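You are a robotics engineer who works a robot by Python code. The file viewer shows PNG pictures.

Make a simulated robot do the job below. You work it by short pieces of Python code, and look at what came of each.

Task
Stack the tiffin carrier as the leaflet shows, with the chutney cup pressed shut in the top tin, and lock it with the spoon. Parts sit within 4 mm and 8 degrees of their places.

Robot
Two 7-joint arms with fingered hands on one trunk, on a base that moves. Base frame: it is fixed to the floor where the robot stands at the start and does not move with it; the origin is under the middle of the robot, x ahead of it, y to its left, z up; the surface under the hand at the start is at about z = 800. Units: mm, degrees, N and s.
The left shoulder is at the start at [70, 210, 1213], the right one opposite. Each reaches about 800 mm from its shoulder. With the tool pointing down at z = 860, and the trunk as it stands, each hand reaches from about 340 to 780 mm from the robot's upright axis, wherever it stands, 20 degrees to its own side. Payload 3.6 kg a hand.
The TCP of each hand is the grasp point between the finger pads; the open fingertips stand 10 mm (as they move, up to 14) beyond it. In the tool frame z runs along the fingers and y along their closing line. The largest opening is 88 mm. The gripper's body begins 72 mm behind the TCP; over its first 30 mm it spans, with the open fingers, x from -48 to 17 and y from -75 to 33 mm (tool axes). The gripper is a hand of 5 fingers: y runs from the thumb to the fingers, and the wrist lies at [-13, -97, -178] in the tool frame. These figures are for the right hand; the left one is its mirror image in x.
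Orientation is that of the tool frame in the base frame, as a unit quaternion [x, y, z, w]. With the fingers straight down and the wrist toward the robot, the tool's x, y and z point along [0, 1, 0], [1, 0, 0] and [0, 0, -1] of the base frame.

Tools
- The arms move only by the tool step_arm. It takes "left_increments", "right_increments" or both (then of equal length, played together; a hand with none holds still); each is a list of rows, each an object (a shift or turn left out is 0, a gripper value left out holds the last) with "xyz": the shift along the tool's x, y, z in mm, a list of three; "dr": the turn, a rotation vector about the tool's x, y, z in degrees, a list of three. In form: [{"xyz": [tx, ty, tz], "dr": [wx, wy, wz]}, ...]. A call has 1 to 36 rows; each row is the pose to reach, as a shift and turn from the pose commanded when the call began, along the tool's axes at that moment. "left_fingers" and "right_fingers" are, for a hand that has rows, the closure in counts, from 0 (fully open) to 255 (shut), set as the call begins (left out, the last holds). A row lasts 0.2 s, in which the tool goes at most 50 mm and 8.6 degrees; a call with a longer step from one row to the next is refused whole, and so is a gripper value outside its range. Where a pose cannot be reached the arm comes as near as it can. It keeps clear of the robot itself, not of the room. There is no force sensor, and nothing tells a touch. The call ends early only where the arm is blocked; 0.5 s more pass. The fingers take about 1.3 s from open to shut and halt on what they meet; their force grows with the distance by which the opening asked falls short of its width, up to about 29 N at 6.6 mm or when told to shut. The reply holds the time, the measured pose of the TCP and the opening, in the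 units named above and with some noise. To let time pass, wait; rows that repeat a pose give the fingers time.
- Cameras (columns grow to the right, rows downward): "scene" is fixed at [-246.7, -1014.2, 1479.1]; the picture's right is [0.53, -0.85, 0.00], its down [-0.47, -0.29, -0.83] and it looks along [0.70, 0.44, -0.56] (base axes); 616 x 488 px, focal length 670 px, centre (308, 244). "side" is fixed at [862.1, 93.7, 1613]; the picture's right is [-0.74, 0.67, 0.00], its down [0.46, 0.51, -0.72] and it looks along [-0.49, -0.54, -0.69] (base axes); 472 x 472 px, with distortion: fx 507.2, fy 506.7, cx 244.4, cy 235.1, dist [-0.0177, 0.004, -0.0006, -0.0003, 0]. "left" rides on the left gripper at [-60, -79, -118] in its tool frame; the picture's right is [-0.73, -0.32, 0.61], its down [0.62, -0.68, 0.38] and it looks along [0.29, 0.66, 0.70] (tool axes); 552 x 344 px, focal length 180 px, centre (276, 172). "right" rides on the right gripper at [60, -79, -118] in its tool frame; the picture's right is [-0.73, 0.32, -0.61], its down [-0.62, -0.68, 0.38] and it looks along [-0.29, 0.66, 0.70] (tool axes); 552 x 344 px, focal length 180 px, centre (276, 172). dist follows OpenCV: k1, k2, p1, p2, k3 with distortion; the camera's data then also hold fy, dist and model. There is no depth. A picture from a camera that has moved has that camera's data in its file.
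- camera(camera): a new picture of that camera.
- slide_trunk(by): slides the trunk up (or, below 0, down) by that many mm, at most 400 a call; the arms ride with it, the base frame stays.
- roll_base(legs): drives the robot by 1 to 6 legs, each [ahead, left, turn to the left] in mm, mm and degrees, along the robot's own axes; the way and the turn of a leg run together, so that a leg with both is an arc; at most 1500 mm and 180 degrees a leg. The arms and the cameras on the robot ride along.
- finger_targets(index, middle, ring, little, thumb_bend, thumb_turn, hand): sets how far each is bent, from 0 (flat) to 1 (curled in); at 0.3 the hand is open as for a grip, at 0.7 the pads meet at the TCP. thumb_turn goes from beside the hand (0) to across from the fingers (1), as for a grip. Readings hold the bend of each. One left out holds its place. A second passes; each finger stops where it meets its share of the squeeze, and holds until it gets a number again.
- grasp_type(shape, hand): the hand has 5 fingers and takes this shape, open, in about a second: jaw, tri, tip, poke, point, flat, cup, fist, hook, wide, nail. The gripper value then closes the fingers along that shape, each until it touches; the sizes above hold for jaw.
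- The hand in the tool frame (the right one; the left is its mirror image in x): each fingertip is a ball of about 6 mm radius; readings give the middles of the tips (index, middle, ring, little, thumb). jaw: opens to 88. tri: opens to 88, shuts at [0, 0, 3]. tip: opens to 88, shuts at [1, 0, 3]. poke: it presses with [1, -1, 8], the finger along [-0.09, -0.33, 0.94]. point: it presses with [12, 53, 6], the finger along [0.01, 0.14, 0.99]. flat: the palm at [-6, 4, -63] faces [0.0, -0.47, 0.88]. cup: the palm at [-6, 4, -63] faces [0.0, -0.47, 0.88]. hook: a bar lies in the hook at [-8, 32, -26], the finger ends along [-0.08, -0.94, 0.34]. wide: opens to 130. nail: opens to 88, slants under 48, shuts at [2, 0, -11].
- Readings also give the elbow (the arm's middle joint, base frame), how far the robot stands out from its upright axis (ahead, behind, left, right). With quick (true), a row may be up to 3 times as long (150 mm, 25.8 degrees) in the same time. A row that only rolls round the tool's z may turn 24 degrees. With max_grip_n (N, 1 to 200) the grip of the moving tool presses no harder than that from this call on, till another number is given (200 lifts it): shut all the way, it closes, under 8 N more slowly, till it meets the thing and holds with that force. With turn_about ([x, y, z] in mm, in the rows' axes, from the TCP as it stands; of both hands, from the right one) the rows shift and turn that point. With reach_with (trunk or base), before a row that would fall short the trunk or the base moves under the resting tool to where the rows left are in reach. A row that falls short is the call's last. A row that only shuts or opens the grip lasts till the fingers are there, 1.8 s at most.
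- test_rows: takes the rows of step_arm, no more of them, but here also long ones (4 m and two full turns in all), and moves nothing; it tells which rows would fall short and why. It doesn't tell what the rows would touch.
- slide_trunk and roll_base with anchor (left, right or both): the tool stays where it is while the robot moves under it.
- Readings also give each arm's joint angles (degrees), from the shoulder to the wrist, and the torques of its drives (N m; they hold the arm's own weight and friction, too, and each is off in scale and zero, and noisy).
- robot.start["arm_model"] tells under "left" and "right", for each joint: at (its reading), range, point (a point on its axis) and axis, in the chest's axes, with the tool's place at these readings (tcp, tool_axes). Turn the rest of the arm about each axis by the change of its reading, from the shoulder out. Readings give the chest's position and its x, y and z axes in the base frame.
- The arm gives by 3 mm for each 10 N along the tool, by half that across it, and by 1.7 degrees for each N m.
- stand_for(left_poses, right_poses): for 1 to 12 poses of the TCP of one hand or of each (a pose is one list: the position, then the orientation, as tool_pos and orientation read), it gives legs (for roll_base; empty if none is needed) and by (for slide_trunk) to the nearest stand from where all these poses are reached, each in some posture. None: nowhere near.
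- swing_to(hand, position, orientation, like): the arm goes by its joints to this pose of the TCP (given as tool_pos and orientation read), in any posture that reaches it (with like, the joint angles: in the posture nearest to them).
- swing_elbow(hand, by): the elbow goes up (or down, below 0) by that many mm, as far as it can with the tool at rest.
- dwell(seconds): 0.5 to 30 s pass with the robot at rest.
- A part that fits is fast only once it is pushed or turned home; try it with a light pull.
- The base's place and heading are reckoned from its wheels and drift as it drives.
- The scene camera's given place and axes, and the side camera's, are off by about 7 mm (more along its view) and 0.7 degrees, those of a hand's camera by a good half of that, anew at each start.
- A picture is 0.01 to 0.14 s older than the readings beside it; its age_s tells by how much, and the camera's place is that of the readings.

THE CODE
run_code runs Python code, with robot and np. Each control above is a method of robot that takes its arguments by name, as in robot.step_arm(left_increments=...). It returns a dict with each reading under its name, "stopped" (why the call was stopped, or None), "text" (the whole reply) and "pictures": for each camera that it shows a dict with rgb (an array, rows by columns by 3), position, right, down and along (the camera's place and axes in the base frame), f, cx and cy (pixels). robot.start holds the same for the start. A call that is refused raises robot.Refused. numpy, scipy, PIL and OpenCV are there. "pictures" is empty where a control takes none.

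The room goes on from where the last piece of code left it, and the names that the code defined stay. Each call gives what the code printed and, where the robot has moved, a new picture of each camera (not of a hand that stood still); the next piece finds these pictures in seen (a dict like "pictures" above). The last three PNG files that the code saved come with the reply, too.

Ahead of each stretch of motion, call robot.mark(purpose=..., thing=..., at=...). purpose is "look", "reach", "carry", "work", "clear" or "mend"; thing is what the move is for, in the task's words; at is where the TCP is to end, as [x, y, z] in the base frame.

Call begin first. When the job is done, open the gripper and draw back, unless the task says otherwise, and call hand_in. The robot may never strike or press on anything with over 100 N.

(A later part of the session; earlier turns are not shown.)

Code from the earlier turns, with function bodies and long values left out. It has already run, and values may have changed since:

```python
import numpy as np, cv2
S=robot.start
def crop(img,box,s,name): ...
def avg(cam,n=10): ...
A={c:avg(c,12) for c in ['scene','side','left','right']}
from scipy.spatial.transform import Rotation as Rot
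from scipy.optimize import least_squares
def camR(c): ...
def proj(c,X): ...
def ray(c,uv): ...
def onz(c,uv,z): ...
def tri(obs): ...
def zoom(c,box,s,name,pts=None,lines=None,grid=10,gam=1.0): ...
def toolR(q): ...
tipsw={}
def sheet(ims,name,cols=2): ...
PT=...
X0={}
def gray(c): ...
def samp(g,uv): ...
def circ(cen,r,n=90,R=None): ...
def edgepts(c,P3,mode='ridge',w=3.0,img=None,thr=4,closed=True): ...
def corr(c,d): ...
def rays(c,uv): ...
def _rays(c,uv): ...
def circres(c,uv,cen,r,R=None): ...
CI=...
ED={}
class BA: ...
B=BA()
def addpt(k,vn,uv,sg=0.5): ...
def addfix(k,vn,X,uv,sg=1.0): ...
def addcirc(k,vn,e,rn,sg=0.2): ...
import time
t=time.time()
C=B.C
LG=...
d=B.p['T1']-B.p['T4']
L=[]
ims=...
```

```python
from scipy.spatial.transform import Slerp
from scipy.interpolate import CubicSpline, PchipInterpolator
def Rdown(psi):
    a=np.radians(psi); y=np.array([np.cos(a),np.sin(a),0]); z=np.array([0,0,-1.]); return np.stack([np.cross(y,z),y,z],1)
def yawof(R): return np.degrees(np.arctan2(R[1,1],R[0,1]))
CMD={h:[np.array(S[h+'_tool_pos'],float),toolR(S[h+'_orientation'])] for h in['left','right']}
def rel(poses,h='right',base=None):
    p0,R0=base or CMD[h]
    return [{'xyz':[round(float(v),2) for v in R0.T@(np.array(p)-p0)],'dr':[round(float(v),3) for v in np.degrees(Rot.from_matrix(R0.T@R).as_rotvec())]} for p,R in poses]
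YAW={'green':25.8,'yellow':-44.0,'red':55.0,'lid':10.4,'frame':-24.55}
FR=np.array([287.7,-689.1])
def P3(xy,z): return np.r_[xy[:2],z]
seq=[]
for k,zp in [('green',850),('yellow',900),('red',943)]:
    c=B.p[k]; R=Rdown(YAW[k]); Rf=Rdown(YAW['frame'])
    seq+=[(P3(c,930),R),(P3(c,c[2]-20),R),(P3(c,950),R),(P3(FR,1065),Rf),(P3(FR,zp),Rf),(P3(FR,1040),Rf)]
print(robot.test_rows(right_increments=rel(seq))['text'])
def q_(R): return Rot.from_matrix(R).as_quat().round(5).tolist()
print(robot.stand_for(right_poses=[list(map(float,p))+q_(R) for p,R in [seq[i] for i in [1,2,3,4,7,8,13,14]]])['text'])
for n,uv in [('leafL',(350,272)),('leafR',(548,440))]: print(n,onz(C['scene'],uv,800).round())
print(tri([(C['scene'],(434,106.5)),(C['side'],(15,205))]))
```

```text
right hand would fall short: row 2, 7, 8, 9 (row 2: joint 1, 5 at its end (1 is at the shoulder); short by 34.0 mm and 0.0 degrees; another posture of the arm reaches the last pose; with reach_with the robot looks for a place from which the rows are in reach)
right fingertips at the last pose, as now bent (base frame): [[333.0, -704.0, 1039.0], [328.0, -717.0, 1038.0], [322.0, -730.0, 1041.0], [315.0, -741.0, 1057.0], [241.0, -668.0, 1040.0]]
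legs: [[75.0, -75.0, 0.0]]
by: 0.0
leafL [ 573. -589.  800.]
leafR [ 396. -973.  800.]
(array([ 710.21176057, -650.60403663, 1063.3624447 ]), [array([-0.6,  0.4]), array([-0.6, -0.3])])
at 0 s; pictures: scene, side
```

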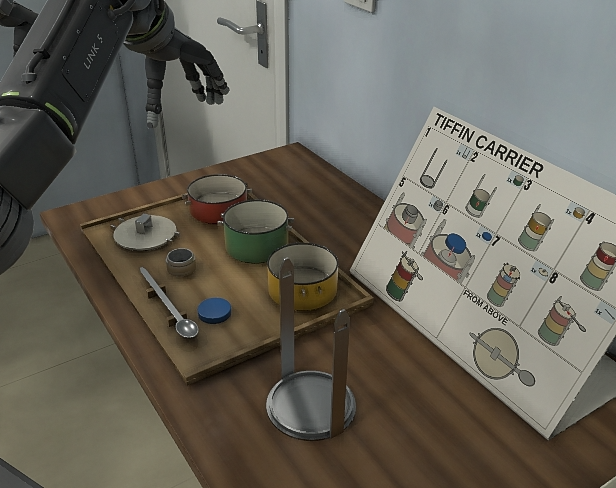

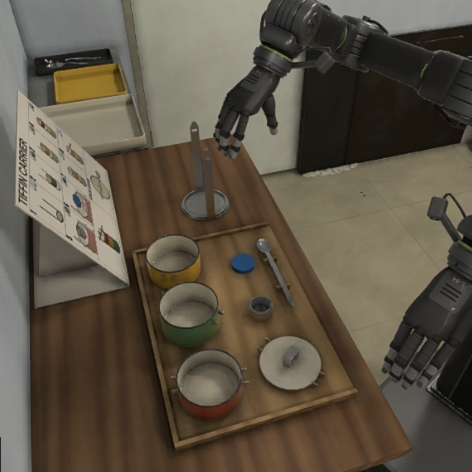

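```python
AM=S['arm_model']
def fk(q,h='right',full=False):
    m=AM[h]; R=np.eye(3); t=np.zeros(3); J=[];Pp=[]
    for i in range(7):
        a=np.array(m['axis'][i]);a=a/np.linalg.norm(a); p=np.array(m['point'][i])
        J.append(R@a);Pp.append(R@p+t)
        th=np.radians(q[i]-m['at'][i]); K=np.array([[0,-a[2],a[1]],[a[2],0,-a[0]],[-a[1],a[0],0]])
        Ri=np.eye(3)+np.sin(th)*K+(1-np.cos(th))*K@K
        t=R@(p-Ri@p)+t; R=R@Ri
    pos=R@np.array(m['tcp'])+t; Rt=R@np.array(m['tool_axes']).T
    return (pos,Rt,np.array(J),np.array(Pp)) if full else (pos,Rt)
def ik(p,R,q0,h='right',it=60):
    q=np.array(q0,float); lim=np.array(AM[h]['range'])
    for k in range(it):
        pos,Rt,J,Pp=fk(q,h,True); e=np.r_[p-pos,200*Rot.from_matrix(R@Rt.T).as_rotvec()]
        if np.linalg.norm(e)<0.05: break
        Jm=np.vstack([np.cross(J,pos-Pp).T,200*J.T])
        dq=Jm.T@np.linalg.solve(Jm@Jm.T+25*np.eye(6),e)
        for rep in range(2):
            act=((q<=lim[:,0])&(dq<0))|((q>=lim[:,1])&(dq>0))
            if act.any():
                Jm[:,act]=0; dq=Jm.T@np.linalg.solve(Jm@Jm.T+25*np.eye(6),e)
        dq=np.degrees(dq); dq*=min(1,20/max(1e-9,np.abs(dq).max())); q=np.clip(q+dq,lim[:,0],lim[:,1])
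    return q,np.linalg.norm(e)
CH=np.array(S['chest position'])
lim=np.array(AM['right']['range'])
def margin(q): return np.minimum(q-lim[:,0],lim[:,1]-q).min()
rng=np.random.default_rng(0)
def sols(p,R,ch=CH,n=40):
    o=[]
    for i in range(n):
        q,e=ik(p-ch,R,lim[:,0]+rng.random(7)*(lim[:,1]-lim[:,0]))
        if e<0.5: o.append(q)
    return sorted(o,key=lambda q:-margin(q))
np.set_printoptions(suppress=True,linewidth=170)
for i in [1,2,3,4,7,8,13,14]:
    p,R=seq[i]; o=sols(p,R); print(i,p.round(),round(yawof(R)),len(o))
    for q in o[:1]+o[3:30:6]: print('    ',q.round(),round(margin(q)),(fk(q,full=True)[3][3]+CH).round())
```

```text
1 [ 540. -419.  850.] 26 16
     [ 65.  69. -91.  77. 107. -30. -31.] 51 [ 196. -486. 1156.]
     [  23.   55.  -21.   77. -105.   55.  150.] 22 [ 167. -455. 1053.]
     [ 100.   60. -145.   77.  156.  -16.  -61.] 2 [ 238. -469. 1220.]
     [101.  14. 147.  77. 102.  53.  51.] 0 [ 363. -303. 1246.]
2 [ 540. -419.  950.] 26 28
     [ 32.  65. -27.  86.  81. -61. -21.] 20 [ 167. -484. 1110.]
     [  87.   75. -102.   86.  -76.   40.  158.] 14 [ 177. -499. 1203.]
     [ 51.  73. -56.  86. -88.  50. 160.] 12 [ 168. -497. 1156.]
     [ 117.   69. -143.   86.  122.  -29.  -30.] 4 [ 194. -490. 1252.]
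     [  24.   46.    2.   86. -118.   80.  152.] 1 [ 184. -432. 1033.]
     [119.  16. 147.  86.  87.  49.  57.] 0 [ 336. -308. 1337.]
3 [ 288. -689. 1065.] -25 24
     [ 82. 118. -82.  89.  97. -54.  -5.] 27 [ -47. -495. 1235.]
     [117. 118. -96.  89.  81. -71.  -6.] 10 [ -33. -496. 1159.]
     [-38. 145. -76.  89.  83.  54.  77.] 2 [ 221. -411. 1393.]
     [ 111.   31.   94.   89.  -72.  -81. -101.] 0 [ 301. -395. 1303.]
     [ -43.   61.   77.   89. -109.   81.  172.] 0 [ -10. -492. 1119.]
4 [ 288. -689.  850.] -25 24
     [  -5.  103.  -63.   78. -127.  -14. -113.] 37 [  87. -515. 1258.]
     [  80.  104. -122.   78.  124.  -14.  -25.] 25 [  17. -514. 1209.]
     [ 107.  111. -134.   78.   99.  -24.  -13.] 13 [  -9. -505. 1169.]
     [  70.   33.  116.   78.  -38.  -78. -102.] 3 [ 294. -401. 1121.]
     [  26.  101.  -85.   78. -164.   -9.  -84.] 0 [  59. -517. 1244.]
7 [ 479. -554.  842.] -44 29
     [ 21.  74. -41.  86.  39. -51.  70.] 30 [ 128. -500. 1126.]
     [  60.   78.  -91.   86. -138.   44.  -99.] 26 [ 149. -505. 1169.]
     [ 64.  -5.  96.  86. 144.  55. 128.] 18 [ 347. -214. 1078.]
     [  95.   75. -134.   86.   44.  -38.   91.] 13 [ 172. -501. 1203.]
     [102.  18. 145.  86. 142.  23.  69.] 2 [ 355. -322. 1251.]
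     [ 103.   72. -147.   86. -136.   35.  -84.] 0 [ 184. -497. 1217.]
8 [ 479. -554.  950.] -44 27
     [-40. 100.  16.  96.  56. -49.  76.] 26 [ 133. -511. 1246.]
     [  71.   86.  -86.   96. -128.   57. -112.] 24 [ 117. -515. 1201.]
     [ 20.  83. -30.  96.  49. -62.  64.] 19 [ 112. -513. 1175.]
     [120.  15. 138.  96. 121.  20.  83.] 9 [ 334. -308. 1342.]
     [ 53.  -2.  67.  96. 147.  80. 147.] 1 [ 325. -227. 1041.]
13 [ 602. -284.  834.] 55 17
     [  73.   45. -102.   58.  -50.   40.  115.] 41 [ 296. -407. 1141.]
     [ 57.  44. -68.  58. -77.  51. 123.] 30 [ 277. -404. 1092.]
     [ 39.  28. -18.  58.  65. -73. -60.] 8 [ 265. -349. 1019.]
     [  92.   35. -147.   58.    5.   33.   87.] 0 [ 332. -373. 1199.]
14 [ 602. -284.  950.] 55 21
     [  92.   51. -110.   72.  127.  -45.  -52.] 36 [ 283. -433. 1212.]
     [  98.   50. -120.   72.  136.  -42.  -56.] 27 [ 288. -428. 1229.]
     [ 107.   -4.  140.   72.  -89.  -68. -121.] 7 [ 371. -207. 1284.]
     [ 47.  37. -25.  72.  73. -81. -45.] 0 [ 272. -388. 1063.]
at 0 s; pictures: none, as the robot has not moved
```

```python
TH=65.45; V=np.array([np.cos(np.radians(TH)),np.sin(np.radians(TH)),0]); U=np.array([V[1],-V[0],0])
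Rf=Rdown(YAW['frame'])
keys={'g':seq[1],'g2':seq[2],'y':seq[7],'y2':seq[8],'r':seq[13],'r2':seq[14],'fU':seq[3],'fD':seq[4],
 'cup':(P3(B.p['cup'],822),Rf),'cap':(P3(B.p['cap'],812),Rf),'lid':(P3(B.p['lid'],835),Rdown(10.4)),
 'sp':(B.p['bowl']+35*V,Rf),'sp0':(P3(FR,977)-215*V,Rf),'sp1':(P3(FR,977)-75*V,Rf)}
def ikn(p,R,q0,it=25):
    # null-space climb toward mid-range
    q,e=ik(p,R,q0)
    mid=lim.mean(1); half=(lim[:,1]-lim[:,0])/2
    for k in range(it):
        pos,Rt,J,Pp=fk(q,full=True); Jm=np.vstack([np.cross(J,pos-Pp).T,200*J.T]); n=np.linalg.svd(Jm)[2][-1]
        m=np.maximum(np.minimum(q-lim[:,0],lim[:,1]-q),1); g=-np.sign(q-mid)/m**3; g[3]=0
        s=np.sign(g@n); q2,e2=ik(p,R,q+s*n*8*(0.9**k))
        if e2<0.5 or e2<e: q,e=q2,e2
    return q,e
def stand(x,y,hd,dz,verbose=False):
    Rz=Rot.from_euler('z',hd,degrees=True).as_matrix(); o=[]
    for k,(p,R) in keys.items():
        pl=Rz.T@(p-np.array([x,y,0]))-CH-np.array([0,0,dz]); q,e=ikn(pl,Rz.T@R,[65,60,-80,80,90,-35,-10],it=8)
        o.append(margin(q) if e<0.5 else -e)
        if verbose: print('   ',k,q.round(),round(e,1))
    return np.array(o)
print(list(keys))
for st in [(0,0,0,0),(0,0,0,80),(0,0,-25,0),(0,0,-40,0),(0,-100,0,0),(20,-120,-10,0),(30,-100,-25,0),(50,-120,-25,0),(50,-120,-25,50),(60,-60,-40,0)]:
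    print(st,stand(*st).round())
for cn,uv in [('right',(46,270)),('right',(30,255)),('right',(20,292)),('left',(470,311)),('left',(415,335)),('left',(525,318))]:
    print(cn,[onz(C[cn],uv,z).round() for z in (150,250,350)])
print('table edge u',onz(C['left'],(358,274),800)@U,onz(C['scene'],(41,213),800)@U,onz(C['scene'],(205,480),800)@U)
```

```text
['g', 'g2', 'y', 'y2', 'r', 'r2', 'fU', 'fD', 'cup', 'cap', 'lid', 'sp', 'sp0', 'sp1']
(0, 0, 0, 0) [ 45.  36.  35.  23.  33.  31.  26.  29.  21.  30.  27.  19. -35.  36.]
(0, 0, 0, 80) [ 47.  43.  42.  33.  33.  34.  31.  59.  26.  44.  38.  32. -45.  25.]
(0, 0, -25, 0) [ 36.  32.  34.  29. -43.  -8.  25.  49.  24.  34.  35.  30. -69.  33.]
(0, 0, -40, 0) [ -45.   -9.   26.   31. -110.  -72.   29.   44.   27.   35.   31.   31.  -95.   31.]
(0, -100, 0, 0) [46. 37. 23. 13. 40. 34. 19. 39.  6. 18. 22.  8. 33. 24.]
(20, -120, -10, 0) [45. 38. 21. 12. 38. 34. 25. 36.  8. 18. 22.  8. 39. 32.]
(30, -100, -25, 0) [43. 38. 24. 18. 20. 29. 20. 45.  9. 21. 27. 15. 31. 38.]
(50, -120, -25, 0) [43. 38. 21. 14. 26. 32. 23. 38.  9. 18. 24. 10. 35. 41.]
(50, -120, -25, 50) [47. 39. 24. 17. 20. 30. 27. 45.  8. 21. 24. 14. 40. 43.]
(60, -60, -40, 0) [ 35.  36.  29.  27. -36.   8.  29.  44.  17.  29.  28.  23. -28.  35.]
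right [array([ 193., -189.,  150.]), array([ 201., -206.,  250.]), array([ 209., -224.,  350.])]
right [array([ 212., -116.,  150.]), array([ 219., -140.,  250.]), array([ 225., -164.,  350.])]
right [array([ 120., -185.,  150.]), array([ 135., -203.,  250.]), array([ 149., -221.,  350.])]
left [array([ 235., -105.,  150.]), array([ 249., -104.,  250.]), array([ 263., -103.,  350.])]
left [array([227., 107., 150.]), array([242.,  87., 250.]), array([257.,  68., 350.])]
left [array([ 179., -217.,  150.]), array([ 199., -205.,  250.]), array([ 218., -194.,  350.])]
table edge u 378.9833242219342 379.025692993377 376.0353972981001
at 0 s; pictures: none, as the robot has not moved
```

```python
for st in [(0,-50,0,80),(0,-70,0,80),(-20,-80,0,80),(0,-70,0,120),(0,-70,-5,80),(20,-70,-10,80)]:
    print(st,stand(*st).round())
print(stand(0,-70,0,80,True))
```

```text
(0, -50, 0, 80) [ 54.  44.  35.  27.  37.  35.  26.  -1.  19.  37.  31.  27. -17.  35.]
(0, -70, 0, 80) [54. 45. 33. 24. 40. 36. 25. 16. 16. 34. 29. 25. 14. 34.]
(-20, -80, 0, 80) [53. 45. 33. 24. 35. 37. 27. 28. 17. 33. 30. 26.  2. 36.]
(0, -70, 0, 120) [ 57.  49.  36.  28.  31.  39.  28.  17.  19.  38.  33.  30. -21.  42.]
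(0, -70, -5, 80) [52. 44. 32. 24. 36. 37. 31. 49. 17. 33. 30. 26. -5. 40.]
(20, -70, -10, 80) [50. 43. 31. 24. 37. 37. 34. 58. 16. 32. 29. 26.  6. 44.]
    g [ 44.  58. -72.  76.  82. -27. -15.] 0.0
    g2 [ 54.  67. -74.  90.  80. -36.  -5.] 0.0
    y [ 42.  68. -80.  85.  27. -48.  95.] 0.0
    y2 [ 66.  79. -93. 100.  38. -57.  89.] 0.0
    r [ 54.  32. -75.  48. 105. -41. -60.] 0.0
    r2 [ 67.  44. -84.  71. 101. -45. -40.] 0.0
    fU [ 55. 122. -85. 107.  92. -25.  14.] 0.0
    fD [  69.   95. -131.   85.  -48.   -8.  156.] 0.0
    cup [  53.   58. -105.  110.    8.  -65.  113.] 0.0
    cap [  0.  73. -52. 109.   0. -47.  99.] 0.0
    lid [ 47.  48. -91. 105.  13. -52.  75.] 0.0
    sp [ -8.  76. -51. 119.  -8. -54. 107.] 0.0
    sp0 [ 150.  111. -133.   30.  100.  -59.  -59.] 0.0
    sp1 [  69.  113. -108.   86.  120.  -18.  -23.] 0.0
[54.20417853 44.5779291  32.72813426 24.11453964 39.901662   36.40657281 24.51662327 16.12648173 16.32215542 34.08573072 29.37569239 24.79323715 13.9321895  33.84397349]
at 0 s; pictures: none, as the robot has not moved
```

```python
ch=CH+np.array([0,-90,80])
Rg=Rdown(YAW['green']); pg=P3(B.p['green'],945)+4.5*Rg[:,0]
qg,e=ikn(pg-ch,Rg,[54,67,-74,90,80,-36,-5]); print(qg.round(),e)
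q0=np.array(S['right_joint angles'])
for s in np.linspace(0,1,11):
    p,R,J,Pp=fk(q0+(qg-q0)*s,full=True); print(round(s,1),(p+ch).round(),R[:,2].round(2),(Pp[3]+ch).round())
```

```text
[ 54.  66. -74.  93.  74. -36.   2.] 0.026671586851397137
0.0 [ 357. -530. 1219.] [ 0. -0. -1.] [   6. -600. 1263.]
0.1 [ 379. -528. 1188.] [ 0.02  0.09 -1.  ] [  16. -599. 1241.]
0.2 [ 402. -520. 1156.] [ 0.02  0.16 -0.99] [  30. -597. 1222.]
0.3 [ 425. -505. 1124.] [ 0.02  0.22 -0.97] [  48. -595. 1205.]
0.4 [ 449. -485. 1093.] [ 0.02  0.26 -0.96] [  68. -591. 1193.]
0.5 [ 470. -462. 1063.] [ 0.    0.28 -0.96] [  90. -588. 1184.]
0.6 [ 489. -439. 1035.] [-0.01  0.27 -0.96] [ 114. -584. 1180.]
0.7 [ 505. -420. 1009.] [-0.02  0.24 -0.97] [ 137. -579. 1181.]
0.8 [ 518. -407.  985.] [-0.02  0.18 -0.98] [ 159. -576. 1187.]
0.9 [ 529. -405.  963.] [-0.02  0.1  -0.99] [ 180. -572. 1198.]
1.0 [ 538. -415.  945.] [-0. -0. -1.] [ 197. -569. 1213.]
at 0 s; pictures: none, as the robot has not moved
```

```python
LAST={}
def rep(r,h='right'):
    LAST.update({k:v for k,v in r.items() if k!='pictures'})
    R=toolR(r[h+'_orientation']); print('t',r['time'],'stop',r['stopped'],'pos',r[h+'_tool_pos'],'yaw',round(yawof(R),2),'z',R[:,2].round(3),'gap',r[h+'_finger_gap'],'q',r[h+'_joint angles'])
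    return r
robot.mark(purpose='reach',thing='green tin',at=pg.round(1).tolist())
r=rep(robot.slide_trunk(by=80))
r=rep(robot.roll_base(legs=[[0,-90,0]]))
r=rep(robot.grasp_type(shape='wide',hand='right'))
r=rep(robot.swing_to(hand='right',position=pg.round(1).tolist(),orientation=q_(Rg),like=qg.round(1).tolist()))
CMD['right']=[pg.round(1),Rg]
print(r['text'])
```

```text
t 1.4 stop None pos [357.5, -441.5, 1215.1] yaw 0.0 z [-0.001  0.001 -1.   ] gap 87.8 q [-64.2, 71.1, 91.9, 126.0, 87.9, -80.9, 17.3]
t 3.4 stop None pos [358.2, -528.0, 1215.5] yaw 0.16 z [ 0.  0. -1.] gap 87.8 q [-64.1, 71.2, 92.0, 125.9, 87.9, -81.0, 17.3]
t 4.3 stop None pos [357.8, -530.0, 1214.2] yaw 0.16 z [-0.001  0.001 -1.   ] gap 125.9 q [-64.1, 71.2, 92.0, 125.8, 87.9, -81.0, 17.2]
t 9.0 stop None pos [539.8, -413.8, 944.8] yaw 25.73 z [-0.002  0.001 -1.   ] gap 129.7 q [52.0, 66.4, -71.1, 93.7, 72.9, -37.7, 2.1]
time: 9.0
left_tool_pos: [462.3, -123.3, 1159.3]
left_orientation: [0.706, 0.708, 0.0, -0.001]
left_finger_gap: 87.8
left_shape: jaw
left_bend: [0.3, 0.3, 0.3, 0.3, 0.3, 0.97]
left_fingertips: [[-4.8, 49.8, 1.0], [9.2, 50.0, 2.4], [22.4, 49.3, -0.5], [36.2, 47.1, -16.0], [0.3, -49.8, 0.7]]
left_joint angles: [112.3, 15.5, -102.7, 113.6, 70.0, -81.0, 101.3]
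left_joint torques: [12.41, 1.07, 5.54, -2.29, -0.55, -0.15, 0.2]
left_elbow: [354.1, 175.6, 1403.1]
right_tool_pos: [539.8, -413.8, 944.8]
right_orientation: [0.532, 0.847, 0.0, -0.001]
right_finger_gap: 129.7
right_shape: wide
right_bend: [0.13, 0.15, 0.12, 0.0, 0.0, 1.0]
right_fingertips: [[4.5, 69.6, -12.3], [-9.1, 70.7, -10.9], [-22.8, 70.5, -13.9], [-38.2, 64.0, -31.0], [-0.3, -70.9, -13.1]]
right_joint angles: [52.0, 66.4, -71.1, 93.7, 72.9, -37.7, 2.1]
right_joint torques: [9.39, 6.13, 6.08, 1.69, 0.07, 0.45, -0.02]
right_elbow: [192.0, -567.1, 1209.1]
trunk travel left (down, up): [-827.0, 113.0]
robot x, y, heading: [-0.0, -90.7, 0.3]
stands out: [622.0, 267.0, 324.0, 550.0]
chest position: [2.7, -90.9, 1292.7]
chest axes: [[1.0, 0.0016, -0.0027], [-0.0016, 1.0, 0.0014], [0.0027, -0.0014, 1.0]]
at 9 s; pictures: scene, right, left, side
```

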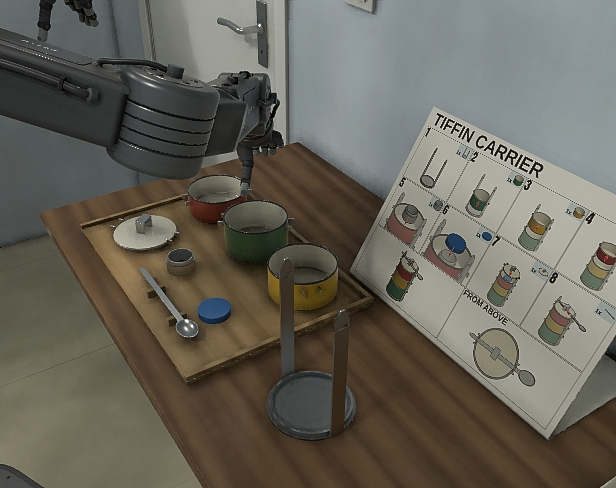

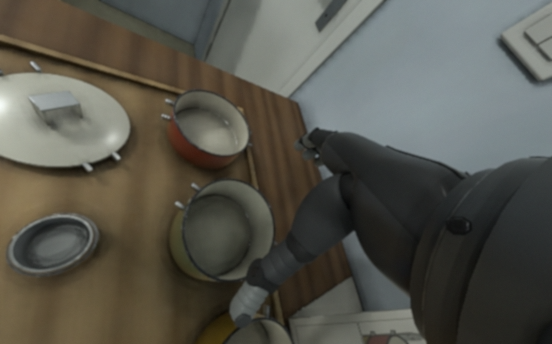

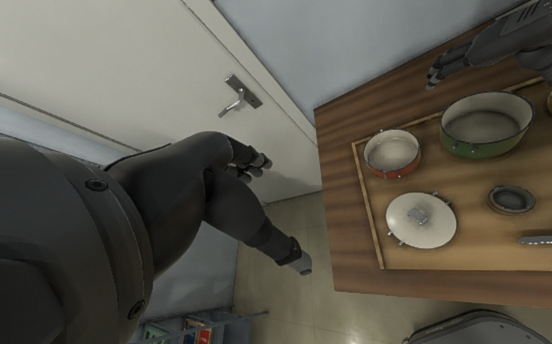

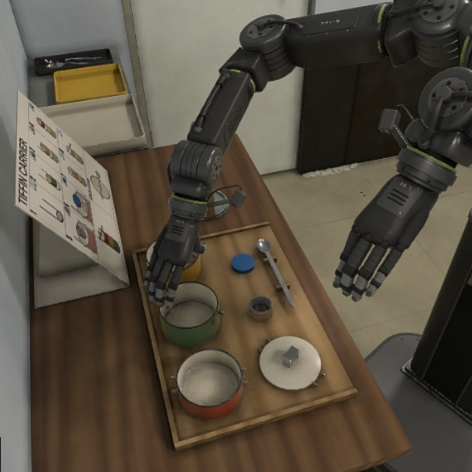

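```python
def snap(cams=('scene','side','right','left'),n=6): return {c:avg(c,n) for c in cams}
A1=snap()
def mount(r,c,h):
    R=toolR(r[h+'_orientation']); return (R.T@(c['position']-np.array(r[h+'_tool_pos']))).round(2),(camR(c)@R).round(4).tolist()
for h in['right','left']: print(mount(S,A[h],h)); print(mount(LAST,A1[h],h))
def cc(c,kind): return corr(c,B.p['cam_'+kind])
def tipsW(r,h): return np.array(r[h+'_tool_pos'])+np.array(r[h+'_fingertips'])@toolR(r[h+'_orientation']).T
L=[circ(B.p[k],54.5) for k in['green','yellow','red']]+[circ(B.p['lid'],55.3)]
pts=np.array([B.p[k] for k in['L1','L2','L3','L4','knob','T1','T2','cup']])
c=cc(A1['right'],'right'); zoom(c,(0,30,320,344),4,'a.png',lines=[proj(c,l) for l in L],pts=proj(c,np.vstack([pts,tipsW(LAST,'right')])),gam=.8)
c=cc(A1['left'],'left'); zoom(c,(340,60,552,290),6,'b.png',lines=[proj(c,l) for l in L],pts=proj(c,np.vstack([pts,tipsW(LAST,'right')])),gam=.8)
tr=tipsW(LAST,'right'); tl=tipsW(LAST,'left')
def zz(c,X,half,s,**k):
    u=proj(c,X).mean(0).round().astype(int); return zoom(c,(u[0]-half,u[1]-half,u[0]+half,u[1]+half),s,None,pts=proj(c,X),gam=.7,**k)
sheet([zz(cc(A1['scene'],'scene'),tr,45,7),zz(cc(A1['side'],'side'),tr,45,7),zz(cc(A1['side'],'side'),tl,45,7)],'c.png')
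```

```text
(array([  60.17,  -80.17, -118.8 ]), [[-0.7258, 0.323, -0.6074], [-0.624, -0.6808, 0.3836], [-0.2896, 0.6574, 0.6957]])
(array([  59.72,  -80.78, -118.21]), [[-0.727, 0.3212, -0.607], [-0.6222, -0.682, 0.3842], [-0.2906, 0.657, 0.6956]])
(array([ -62.34,  -78.76, -116.48]), [[-0.726, -0.3211, 0.6081], [0.6231, -0.6816, 0.3839], [0.2912, 0.6576, 0.6948]])
(array([ -58.21,  -79.83, -117.37]), [[-0.7237, -0.3241, 0.6093], [0.6256, -0.6808, 0.381], [0.2914, 0.6569, 0.6954]])
at 9 s; pictures: a.png, b.png, c.png
```

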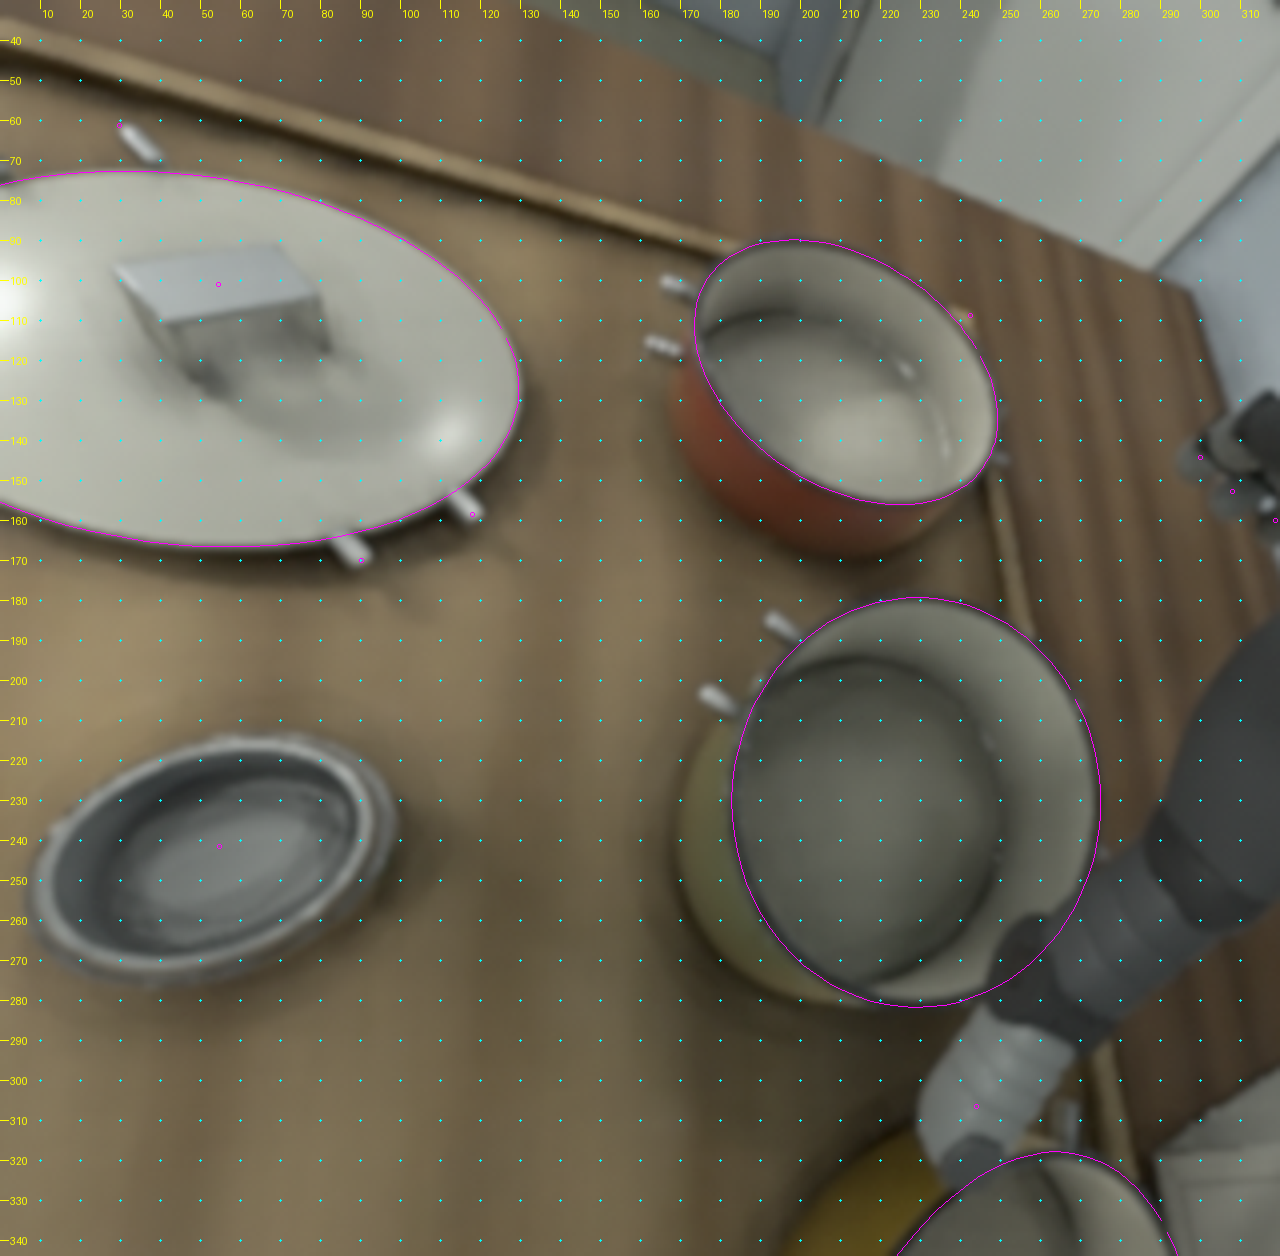

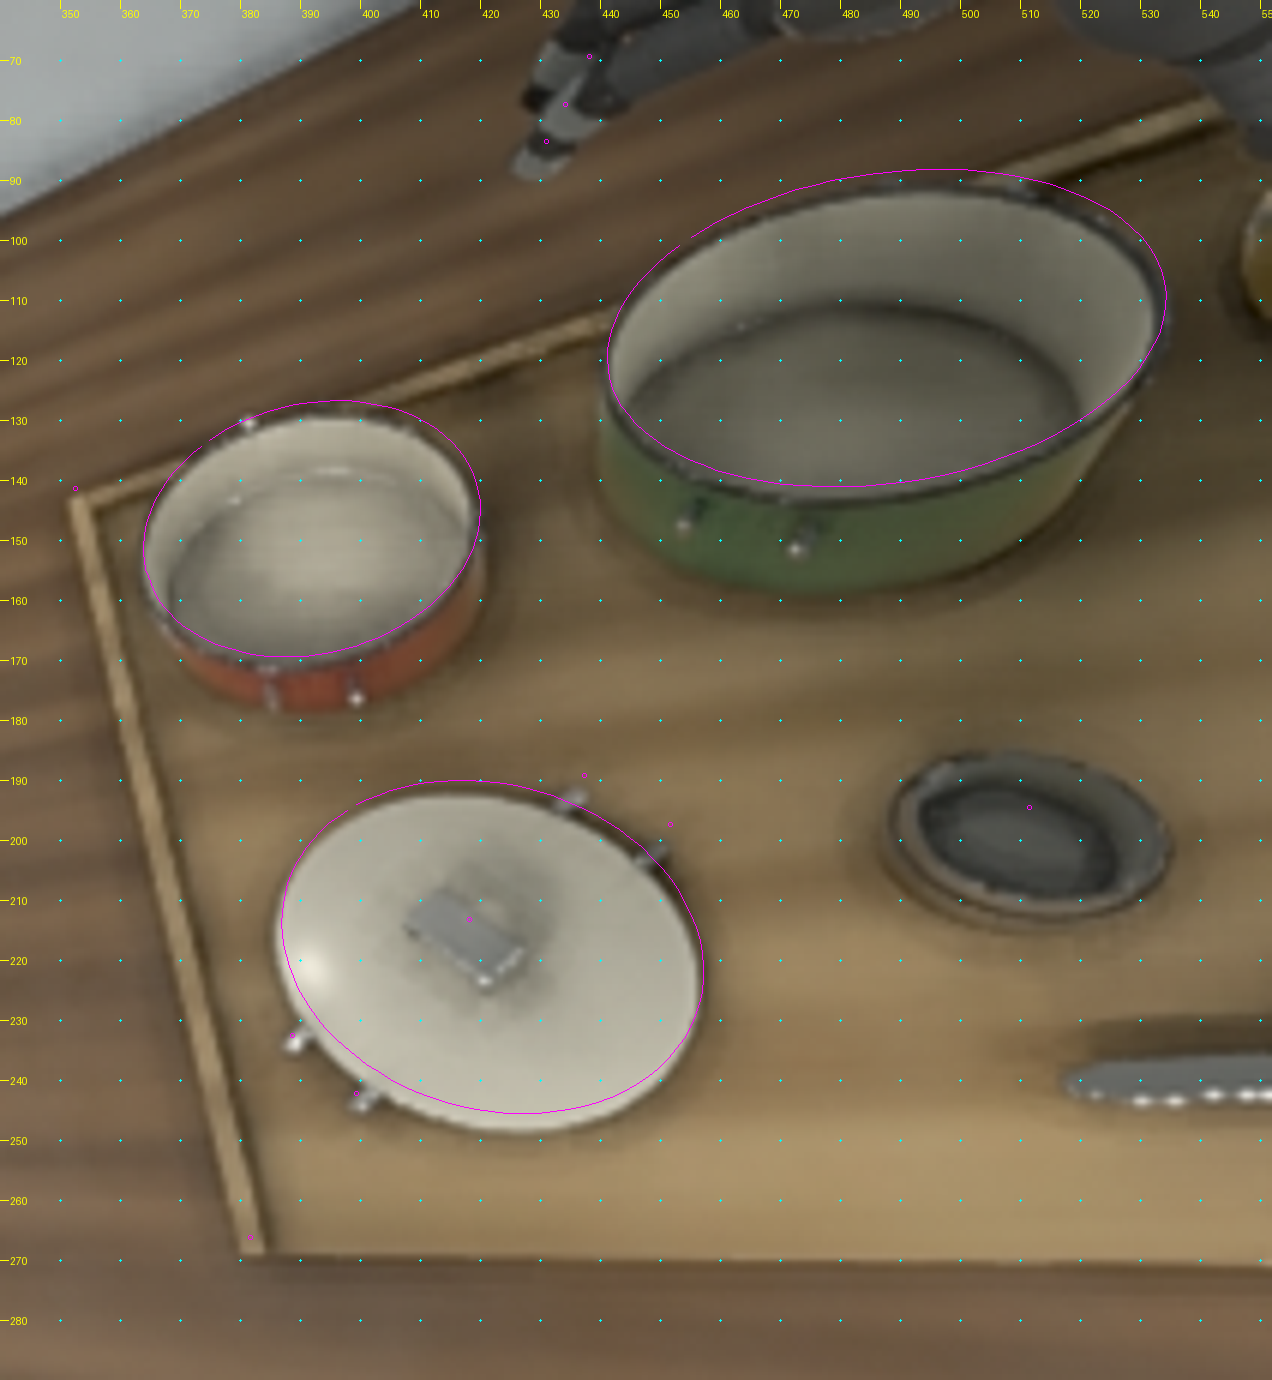

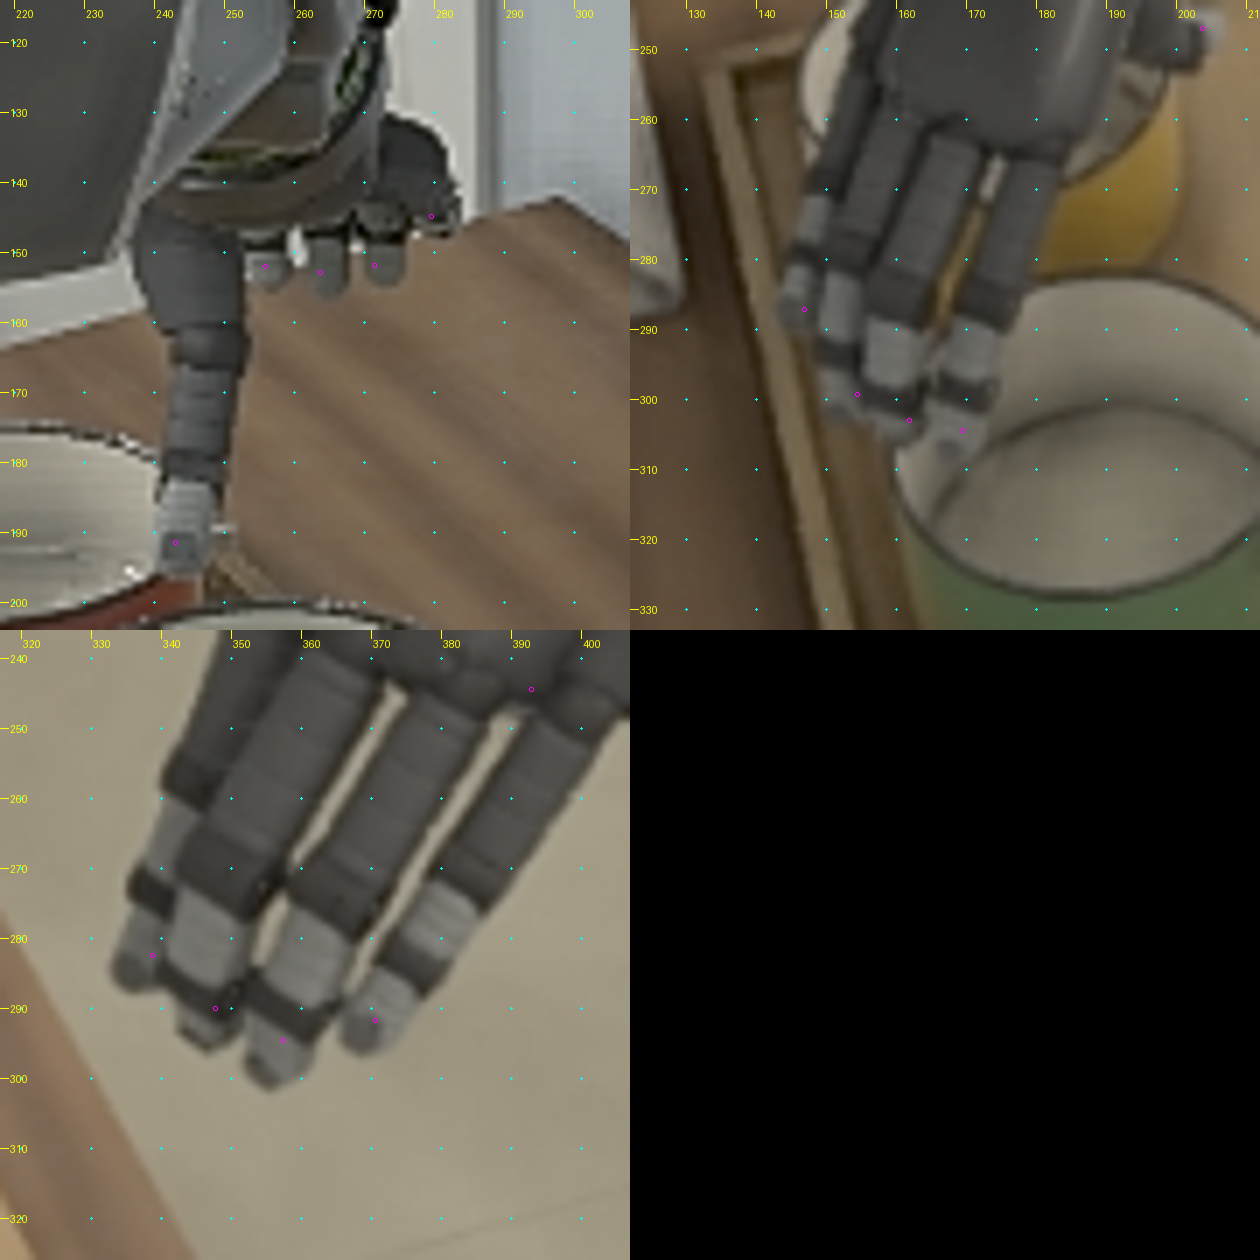

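```python
for h in['right','left']:
    print(h,seen[h]['position'],seen[h]['along'],LAST[h+'_tool_pos'])
    for i in range(4):
        r=robot.camera(camera=h); p=r['pictures'][h]; print(p['position'],p['along'],p['age_s'],r['taken'])
ch=np.array(LAST['chest position']); Rc=np.array(LAST['chest axes']).T
for h in['right','left']:
    for r in (S,LAST):
        ch=np.array(r['chest position']); Rc=np.array(r['chest axes']).T
        p,R=fk(r[h+'_joint angles'],h); print(h,(Rc@p+ch).round(1),r[h+'_tool_pos'])
```

```text
right [ 441.3 -395.2 1063.2] [ 0.7168  0.0242 -0.6968] [539.8, -413.8, 944.8]
[ 441.3 -395.2 1063.2] [ 0.7168  0.0242 -0.6968] 0.055 
[ 441.3 -395.2 1063.2] [ 0.7168  0.0242 -0.6968] 0.055 
[ 441.3 -395.2 1063.2] [ 0.7168  0.0242 -0.6968] 0.055 
[ 441.3 -395.2 1063.2] [ 0.7168  0.0242 -0.6968] 0.055 
left [ 382.8 -181.9 1276.7] [ 0.6551  0.2942 -0.6959] [462.3, -123.3, 1159.3]
[ 382.8 -181.9 1276.7] [ 0.6551  0.2942 -0.6959] 0.036 
[ 382.8 -181.9 1276.7] [ 0.6551  0.2942 -0.6959] 0.036 
[ 382.8 -181.9 1276.7] [ 0.6551  0.2942 -0.6959] 0.036 
[ 382.8 -181.9 1276.7] [ 0.6551  0.2942 -0.6959] 0.036 
right [ 356.9 -440.1 1137.4] [359.0, -441.3, 1134.6]
right [ 536.6 -413.6  947.3] [539.8, -413.8, 944.8]
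left [ 461.4  -33.6 1081.2] [463.8, -34.4, 1079.8]
left [ 460.9 -121.6 1162.1] [462.3, -123.3, 1159.3]
at 9 s; pictures: none, as the robot has not moved
```

```python
class Rec(dict):
    def __getitem__(s,k): s.used.add(k); return dict.__getitem__(s,k)
class LazyC:
    def __init__(s,b,p): s.b=b; s.p=p
    def __getitem__(s,vn):
        c,kind=s.b.views[vn]; d=s.p['cam_'+kind]; v=s.p['v_'+vn] if 'v_'+vn in s.p else None
        key=(vn,d.tobytes(),None if v is None else v.tobytes())
        if key not in CACHE:
            if len(CACHE)>5000: CACHE.clear()
            q=corr(c,d); CACHE[key]=q if v is None else corr(q,v)
        return CACHE[key]
CACHE={}
def solve(s,free=None,show=True,it=8):
    names=[n for n in s.p if free is None or n in free]; off=dict(zip(names,np.cumsum([0]+[len(s.p[n]) for n in names]))); N=sum(len(s.p[n]) for n in names)
    for k in range(it):
        H=np.eye(N)*1e-6; g=np.zeros(N); cost=0; bad={}
        for tn,t in s.terms.items():
            p=Rec(s.p); p.used=set(); r0=np.ravel(t(p,LazyC(s,p))); used=[n for n in p.used if n in off]
            if not used: continue
            idx=[];cols=[]
            for n in used:
                for j in range(len(s.p[n])):
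                    p2=dict(s.p); v=s.p[n].copy(); v[j]+=1e-3; p2[n]=v
                    cols.append((np.ravel(t(p2,LazyC(s,p2)))-r0)/1e-3); idx.append(off[n]+j)
            sc=2.0/np.sqrt(max(len(r0),10)/10); w=1/np.sqrt(1+(r0/sc)**2)
            J=np.array(cols).T; H[np.ix_(idx,idx)]+=J.T@(J*w[:,None]); g[idx]+=J.T@(r0*w); cost+=(r0*r0*w).sum()/2
            bad[tn]=np.sqrt(np.mean(r0**2))*2/sc
        dx=-np.linalg.solve(H,g)
        for n in names: s.p[n]=s.p[n]+dx[off[n]:off[n]+len(s.p[n])]
        if np.abs(dx).max()<0.02: break
    sd=np.sqrt(np.diag(np.linalg.inv(H))); s.C=LazyC(s,s.p)
    if show:
        for n in names:
            if show is True or any(n.startswith(a) for a in show): print(n,s.p[n].round(2),'+-',sd[off[n]:off[n]+len(s.p[n])].round(1))
        print('cost',round(cost,1),{k:round(float(v),1) for k,v in bad.items() if v>1.8})
BA.solve=solve
def addview(vn,c,kind,sp=1.1,sr=0.12):
    B.views[vn]=(c,kind); B.add('v_'+vn,np.zeros(6)); sg=np.array([sp]*3+[sr]*3); B.terms['prv_'+vn]=lambda p,C:p['v_'+vn]/sg
    B.C=LazyC(B,B.p)
for cn in['left','right']: addview(cn,A[cn],cn,2.2,0.25)
# fingertip terms with a per-time offset of the hand
for k in [k for k in B.terms if k.startswith('fx_')]: del B.terms[k]
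def addtips(tag,X,obs,sp=1.1):
    B.add('h_'+tag,np.zeros(3)); B.terms['prh_'+tag]=lambda p,C:p['h_'+tag]/sp
    for vn,i,uv,sg in obs:
        B.terms['fx_%s_%s_%d'%(tag,vn,i)]=lambda p,C,vn=vn,i=i,uv=np.array(uv),sg=sg:(proj(C[vn],X[i]+p['h_'+tag])[0]-uv)/sg
addtips('r0',tipsw['right'],[('scene',i,uv,1.2) for i,uv in enumerate([(201.7,97.7),(210.6,100.3),(218.7,100.1),(225.3,90.7),(152.3,122.8)])]+[('side',0,(233.2,155.0),.8),('side',4,(273.8,131.2),.8)]+[('right',i,uv,2) for i,uv in [(0,(283.8,164.5)),(1,(293.5,173.3)),(2,(305,178)),(4,(246.5,269.5))]],2.2)
addview('r1',A1['right'],'right'); addview('l1',A1['left'],'left')
addtips('r1',tipsW(LAST,'right'),[('scene',0,(256.3,152),1),('scene',1,(264,153),1),('scene',2,(272,151.3),1),('scene',4,(243.3,191.5),1),('side',0,(168,305.5),1),('side',1,(160,303.2),1),('side',2,(152.8,299.7),1),('side',3,(146.2,287.3),1),('r1',0,(299,144.5),2),('r1',1,(307,153.5),2),('r1',4,(243,310),2.5),('l1',0,(429.3,86),1.5)])
addtips('l1',tipsW(LAST,'left'),[('side',0,(337,283.3),1.2),('side',2,(356.5,297),1.2),('side',3,(370,292.3),1.2)])
for k,uv in [('L2',(30.7,62)),('L3',(119.5,159)),('L4',(90.7,170)),('T2',(242.5,108))]: addpt(k,'r1',np.array(uv),0.9)
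for k,uv in [('L1',(399.3,244.7)),('L2',(388.3,234.3)),('L3',(437.2,191.7)),('L4',(450.8,201)),('T2',(351.7,142.7)),('T1',(380.3,268.7)),('knob',(417.3,215.7))]: addpt(k,'l1',np.array(uv),0.6)
def fitcirc(c,cen,r,mode,img=None,w=(3,2,1.5),thr=2.5,R=None,n=90,mask=None,tol=0.6):
    p=np.r_[cen,r]; Rm=np.eye(3) if R is None else R; cen=np.array(cen,float); x=np.array([0,0,r],float)
    for wi in w:
        e=edgepts(c,circ(cen+Rm[:,:2]@x[:2],x[2],n,R),mode,w=wi,img=img,thr=thr)
        if mask is not None: e=e[mask(e)]
        f=least_squares(lambda x:circres(c,e,cen+Rm[:,:2]@x[:2],x[2],R),x,loss='cauchy',f_scale=0.3); x=f.x
    return e[np.abs(f.fun)<tol],np.r_[cen+Rm[:,:2]@x[:2],x[2]]
for vn in['r1','l1']:
    c=B.C[vn]; E=[]
    for k in['green','red','lid']:
        if k=='lid': e,p=fitcirc(c,B.p[k],55.3,'in',c['f32'][:,:,2]); rn='rlid'
        elif vn=='l1': e,p=fitcirc(c,B.p[k],54.5,'ridge'); rn='rt'
        else: e,p=fitcirc(c,B.p[k],53,'in'); rn='rt_in2'; B.add(rn,53.)
        print(vn,k,p.round(1),len(e)); addcirc(k,vn,e,rn,0.35 if vn=='r1' else 0.25); E.append(e)
t=time.time(); B.solve(); print(time.time()-t)
```

```text
r1 green [ 539.7 -418.3  870.    52.6] 64
r1 red [ 601.1 -284.6  854.3   52.5] 82
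r1 lid [ 461.7 -228.5  816.1   55.3] 63
l1 green [ 536.8 -414.3  870.    54.3] 75
l1 red [ 599.  -279.9  854.3   55. ] 53
l1 lid [ 458.1 -223.7  816.1   55.3] 89
cam_scene [-2.45  0.2   6.46  0.1  -0.06  0.52] +- [2.5 1.8 3.5 0.1 0.1 0.1]
cam_side [ 2.19 -3.27  6.99 -0.05  0.2  -0.02] +- [1.9 1.6 2.6 0.1 0.1 0.1]
cam_left [-0.79 -1.62 -3.32  0.33 -0.47  0.21] +- [1.6 1.5 1.6 0.2 0.2 0.2]
cam_right [-0.53 -0.24  1.05  0.25 -0.03  0.22] +- [1.2 1.3 1.4 0.2 0.2 0.1]
v_left [-1.3   1.95 -1.54  0.19  0.02 -0.13] +- [1.3 1.4 1.3 0.1 0.2 0.1]
v_right [-0.58  0.03  1.56  0.1   0.04 -0.06] +- [1.3 1.3 1.3 0.2 0.2 0.1]
tipB [ 262.85 -741.17 1000.87] +- [1.6 1.7 1.2]
tipA [ 311.26 -634.68 1000.9 ] +- [1.4 1.4 1.2]
slotB [ 262.81 -741.66  977.35] +- [1.6 1.7 1.2]
slotA [ 311.31 -635.02  977.46] +- [1.3 1.4 1.2]
T1 [ 415.84 -109.7   814.2 ] +- [1.2 1.2 1.3]
T2 [ 705.91 -243.31  814.44] +- [1.4 1.2 1.4]
T3 [ 516.32 -660.41  813.86] +- [1.5 1.6 1.4]
T4 [ 224.4  -526.63  813.38] +- [1.4 1.4 1.4]
L1 [ 436.56 -167.69  820.93] +- [1.1 1.1 1.2]
L2 [ 460.85 -163.23  821.1 ] +- [1.1 1.1 1.3]
L3 [ 484.2  -288.35  820.85] +- [1.  1.  1.3]
L4 [ 459.27 -292.94  820.82] +- [1.  1.  1.3]
knob [ 460.23 -228.83  844.02] +- [1.  1.  1.4]
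cup [ 419.06 -348.93  834.33] +- [1.2 1.1 1.4]
sptip [ 369.3  -307.16  824.1 ] +- [1.2 1.2 1.5]
bowl [ 294.96 -469.24  822.76] +- [1.3 1.3 1.5]
rt [54.39] +- [0.2]
rt_in [52.24] +- [0.3]
rlid [55.2] +- [0.2]
rcap [25.83] +- [0.2]
green [ 539.07 -418.49  870.54] +- [1.  0.9 1.1]
yellow [ 477.52 -553.4   862.44] +- [1.1 1.1 1.1]
red [ 600.57 -283.74  854.77] +- [1.  0.9 1.1]
lid [ 460.34 -228.32  816.68] +- [1.  0.9 1.2]
cap [ 358.25 -467.71  817.54] +- [1.1 1.  1.2]
h_r0 [-0.64  0.72  0.1 ] +- [1.1 1.1 1.1]
v_r1 [ 0.04 -0.06 -0.27  0.01 -0.01  0.05] +- [0.9 1.  1.  0.1 0.1 0.1]
v_l1 [ 0.16 -0.79  0.07  0.01 -0.07  0.06] +- [1.  1.  1.  0.1 0.1 0.1]
h_r1 [-0.18 -0.17  0.1 ] +- [0.9 0.9 0.9]
h_l1 [ 0.56  0.02 -0.39] +- [1.  0.9 1. ]
rt_in2 [52.89] +- [0.2]
cost 114.4 {'pt_T1_side': 2.1}
0.9189610481262207
at 9 s; pictures: none, as the robot has not moved
```

```python
C=B.C
Rn=toolR(LAST['right_orientation']); pn=np.array(LAST['right_tool_pos'])
for n,o in [('tip',[('scene',(243.3,191.5)),('r1',(243,310))]),('ip',[('scene',(244.7,180.5)),('r1',(259,275))]),('mcp',[('scene',(247.3,163)),('r1',(303,245))]),
            ('itip',[('side',(168,305.5)),('r1',(299,144.5))]),('idip',[('side',(169.7,298.5)),('r1',(305,140))]),('ipip',[('side',(172.3,286.5)),('r1',(320,136))])]:
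    X,e=tri([(C[c],uv) for c,uv in o]); print(n,(Rn.T@(X-pn)).round(1),e)
FR=((B.p['tipA']+B.p['tipB'])/2)[:2]
g=B.p['green']
print(robot.test_rows(right_increments=rel([(P3(g,853),Rg),(P3(g,950),Rg),(P3((g[:2]+FR)/2,1065),Rdown(0)),(P3(FR,1070),Rf),(P3(FR,855),Rf),(P3(FR,1040),Rf),(P3(B.p['yellow'],950),Rdown(-44)),(P3(B.p['yellow'],845),Rdown(-44)),(P3(B.p['yellow'],980),Rdown(-44)),(P3(FR,1070),Rf),(P3(FR,900),Rf)]))['text'])
```

```text
tip [ -0.  -73.4 -14.6] [array([-0.1,  0.1]), array([ 0.3, -0. ])]
ip [  1.8 -56.6 -23.5] [array([-0.8,  0.7]), array([ 3.2, -0.5])]
mcp [ -1.3 -40.3 -46.9] [array([-0.1,  0.2]), array([ 0.7, -0.2])]
itip [  4.4  70.8 -11.6] [array([0.3, 0.3]), array([0.6, 0.3])]
idip [  6.4  65.5 -24.2] [array([0.5, 0.4]), array([0.9, 0.4])]
ipip [  6.6  54.9 -43.8] [array([-0.2, -0.1]), array([-0.4, -0.2])]
every row is in reach
right fingertips at the last pose, as now bent (base frame): [[353.0, -712.0, 912.0], [348.0, -726.0, 911.0], [342.0, -738.0, 914.0], [329.0, -749.0, 931.0], [222.0, -658.0, 913.0]]
at 9 s; pictures: scene, side
```

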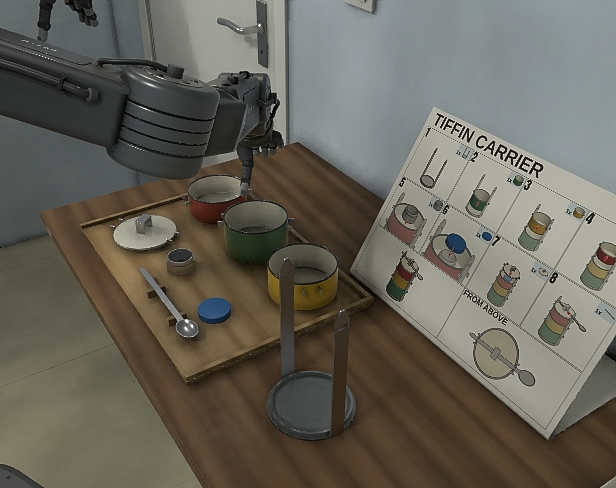

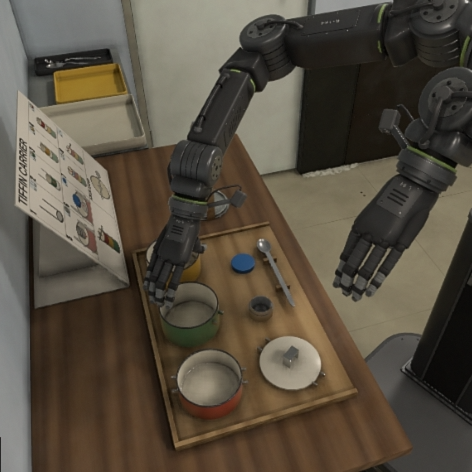

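```python
R0=toolR(S['right_orientation']); p0=np.array(S['right_tool_pos'])
for n,o in [('tip',[('scene',(152.3,122.8)),('side',(273.8,131.2)),('right',(246.5,269.5))]),('ip',[('scene',(153.8,108.7)),('side',(272.3,124.5)),('right',(261,257))]),('mcp',[('scene',(155,83.5)),('side',(270.3,113.5)),('right',(292,236))]),
            ('itip',[('scene',(201.7,97.7)),('side',(233.2,155))]),('idip',[('scene',(198,90)),('side',(235.5,148.5))]),('ipip',[('scene',(192.5,76.5)),('side',(239,136.5))])]:
    X,e=tri([(C[c],uv) for c,uv in o]); print(n,(R0.T@(X-p0)).round(1),[x.tolist() for x in e])
sheet([zoom(A['scene'],(120,0,250,140),5,None,gam=.6),zoom(A['side'],(200,40,310,170),5,None,gam=.6),zoom(A1['right'],(210,110,400,344),3,None,gam=.6),zoom(A['right'],(210,110,400,344),3,None,gam=.6)],'a.png')
```

```text
tip [  0.4 -51.1   0.9] [[0.8, 0.4], [0.7, -0.3], [0.3, -1.0]]
ip [  2.1 -44.8 -15.1] [[0.3, 0.3], [0.5, 0.1], [1.2, -0.6]]
mcp [  5.1 -35.3 -42.5] [[-0.0, 1.3], [0.3, -0.6], [1.1, -2.5]]
itip [ 5.6 48.5  2. ] [[0.1, -0.0], [0.0, 0.0]]
idip [ 7.4 44.6 -9.7] [[0.2, -0.0], [0.1, 0.0]]
ipip [  8.7  37.7 -30.1] [[0.2, -0.0], [0.1, 0.0]]
at 9 s; pictures: a.png
```

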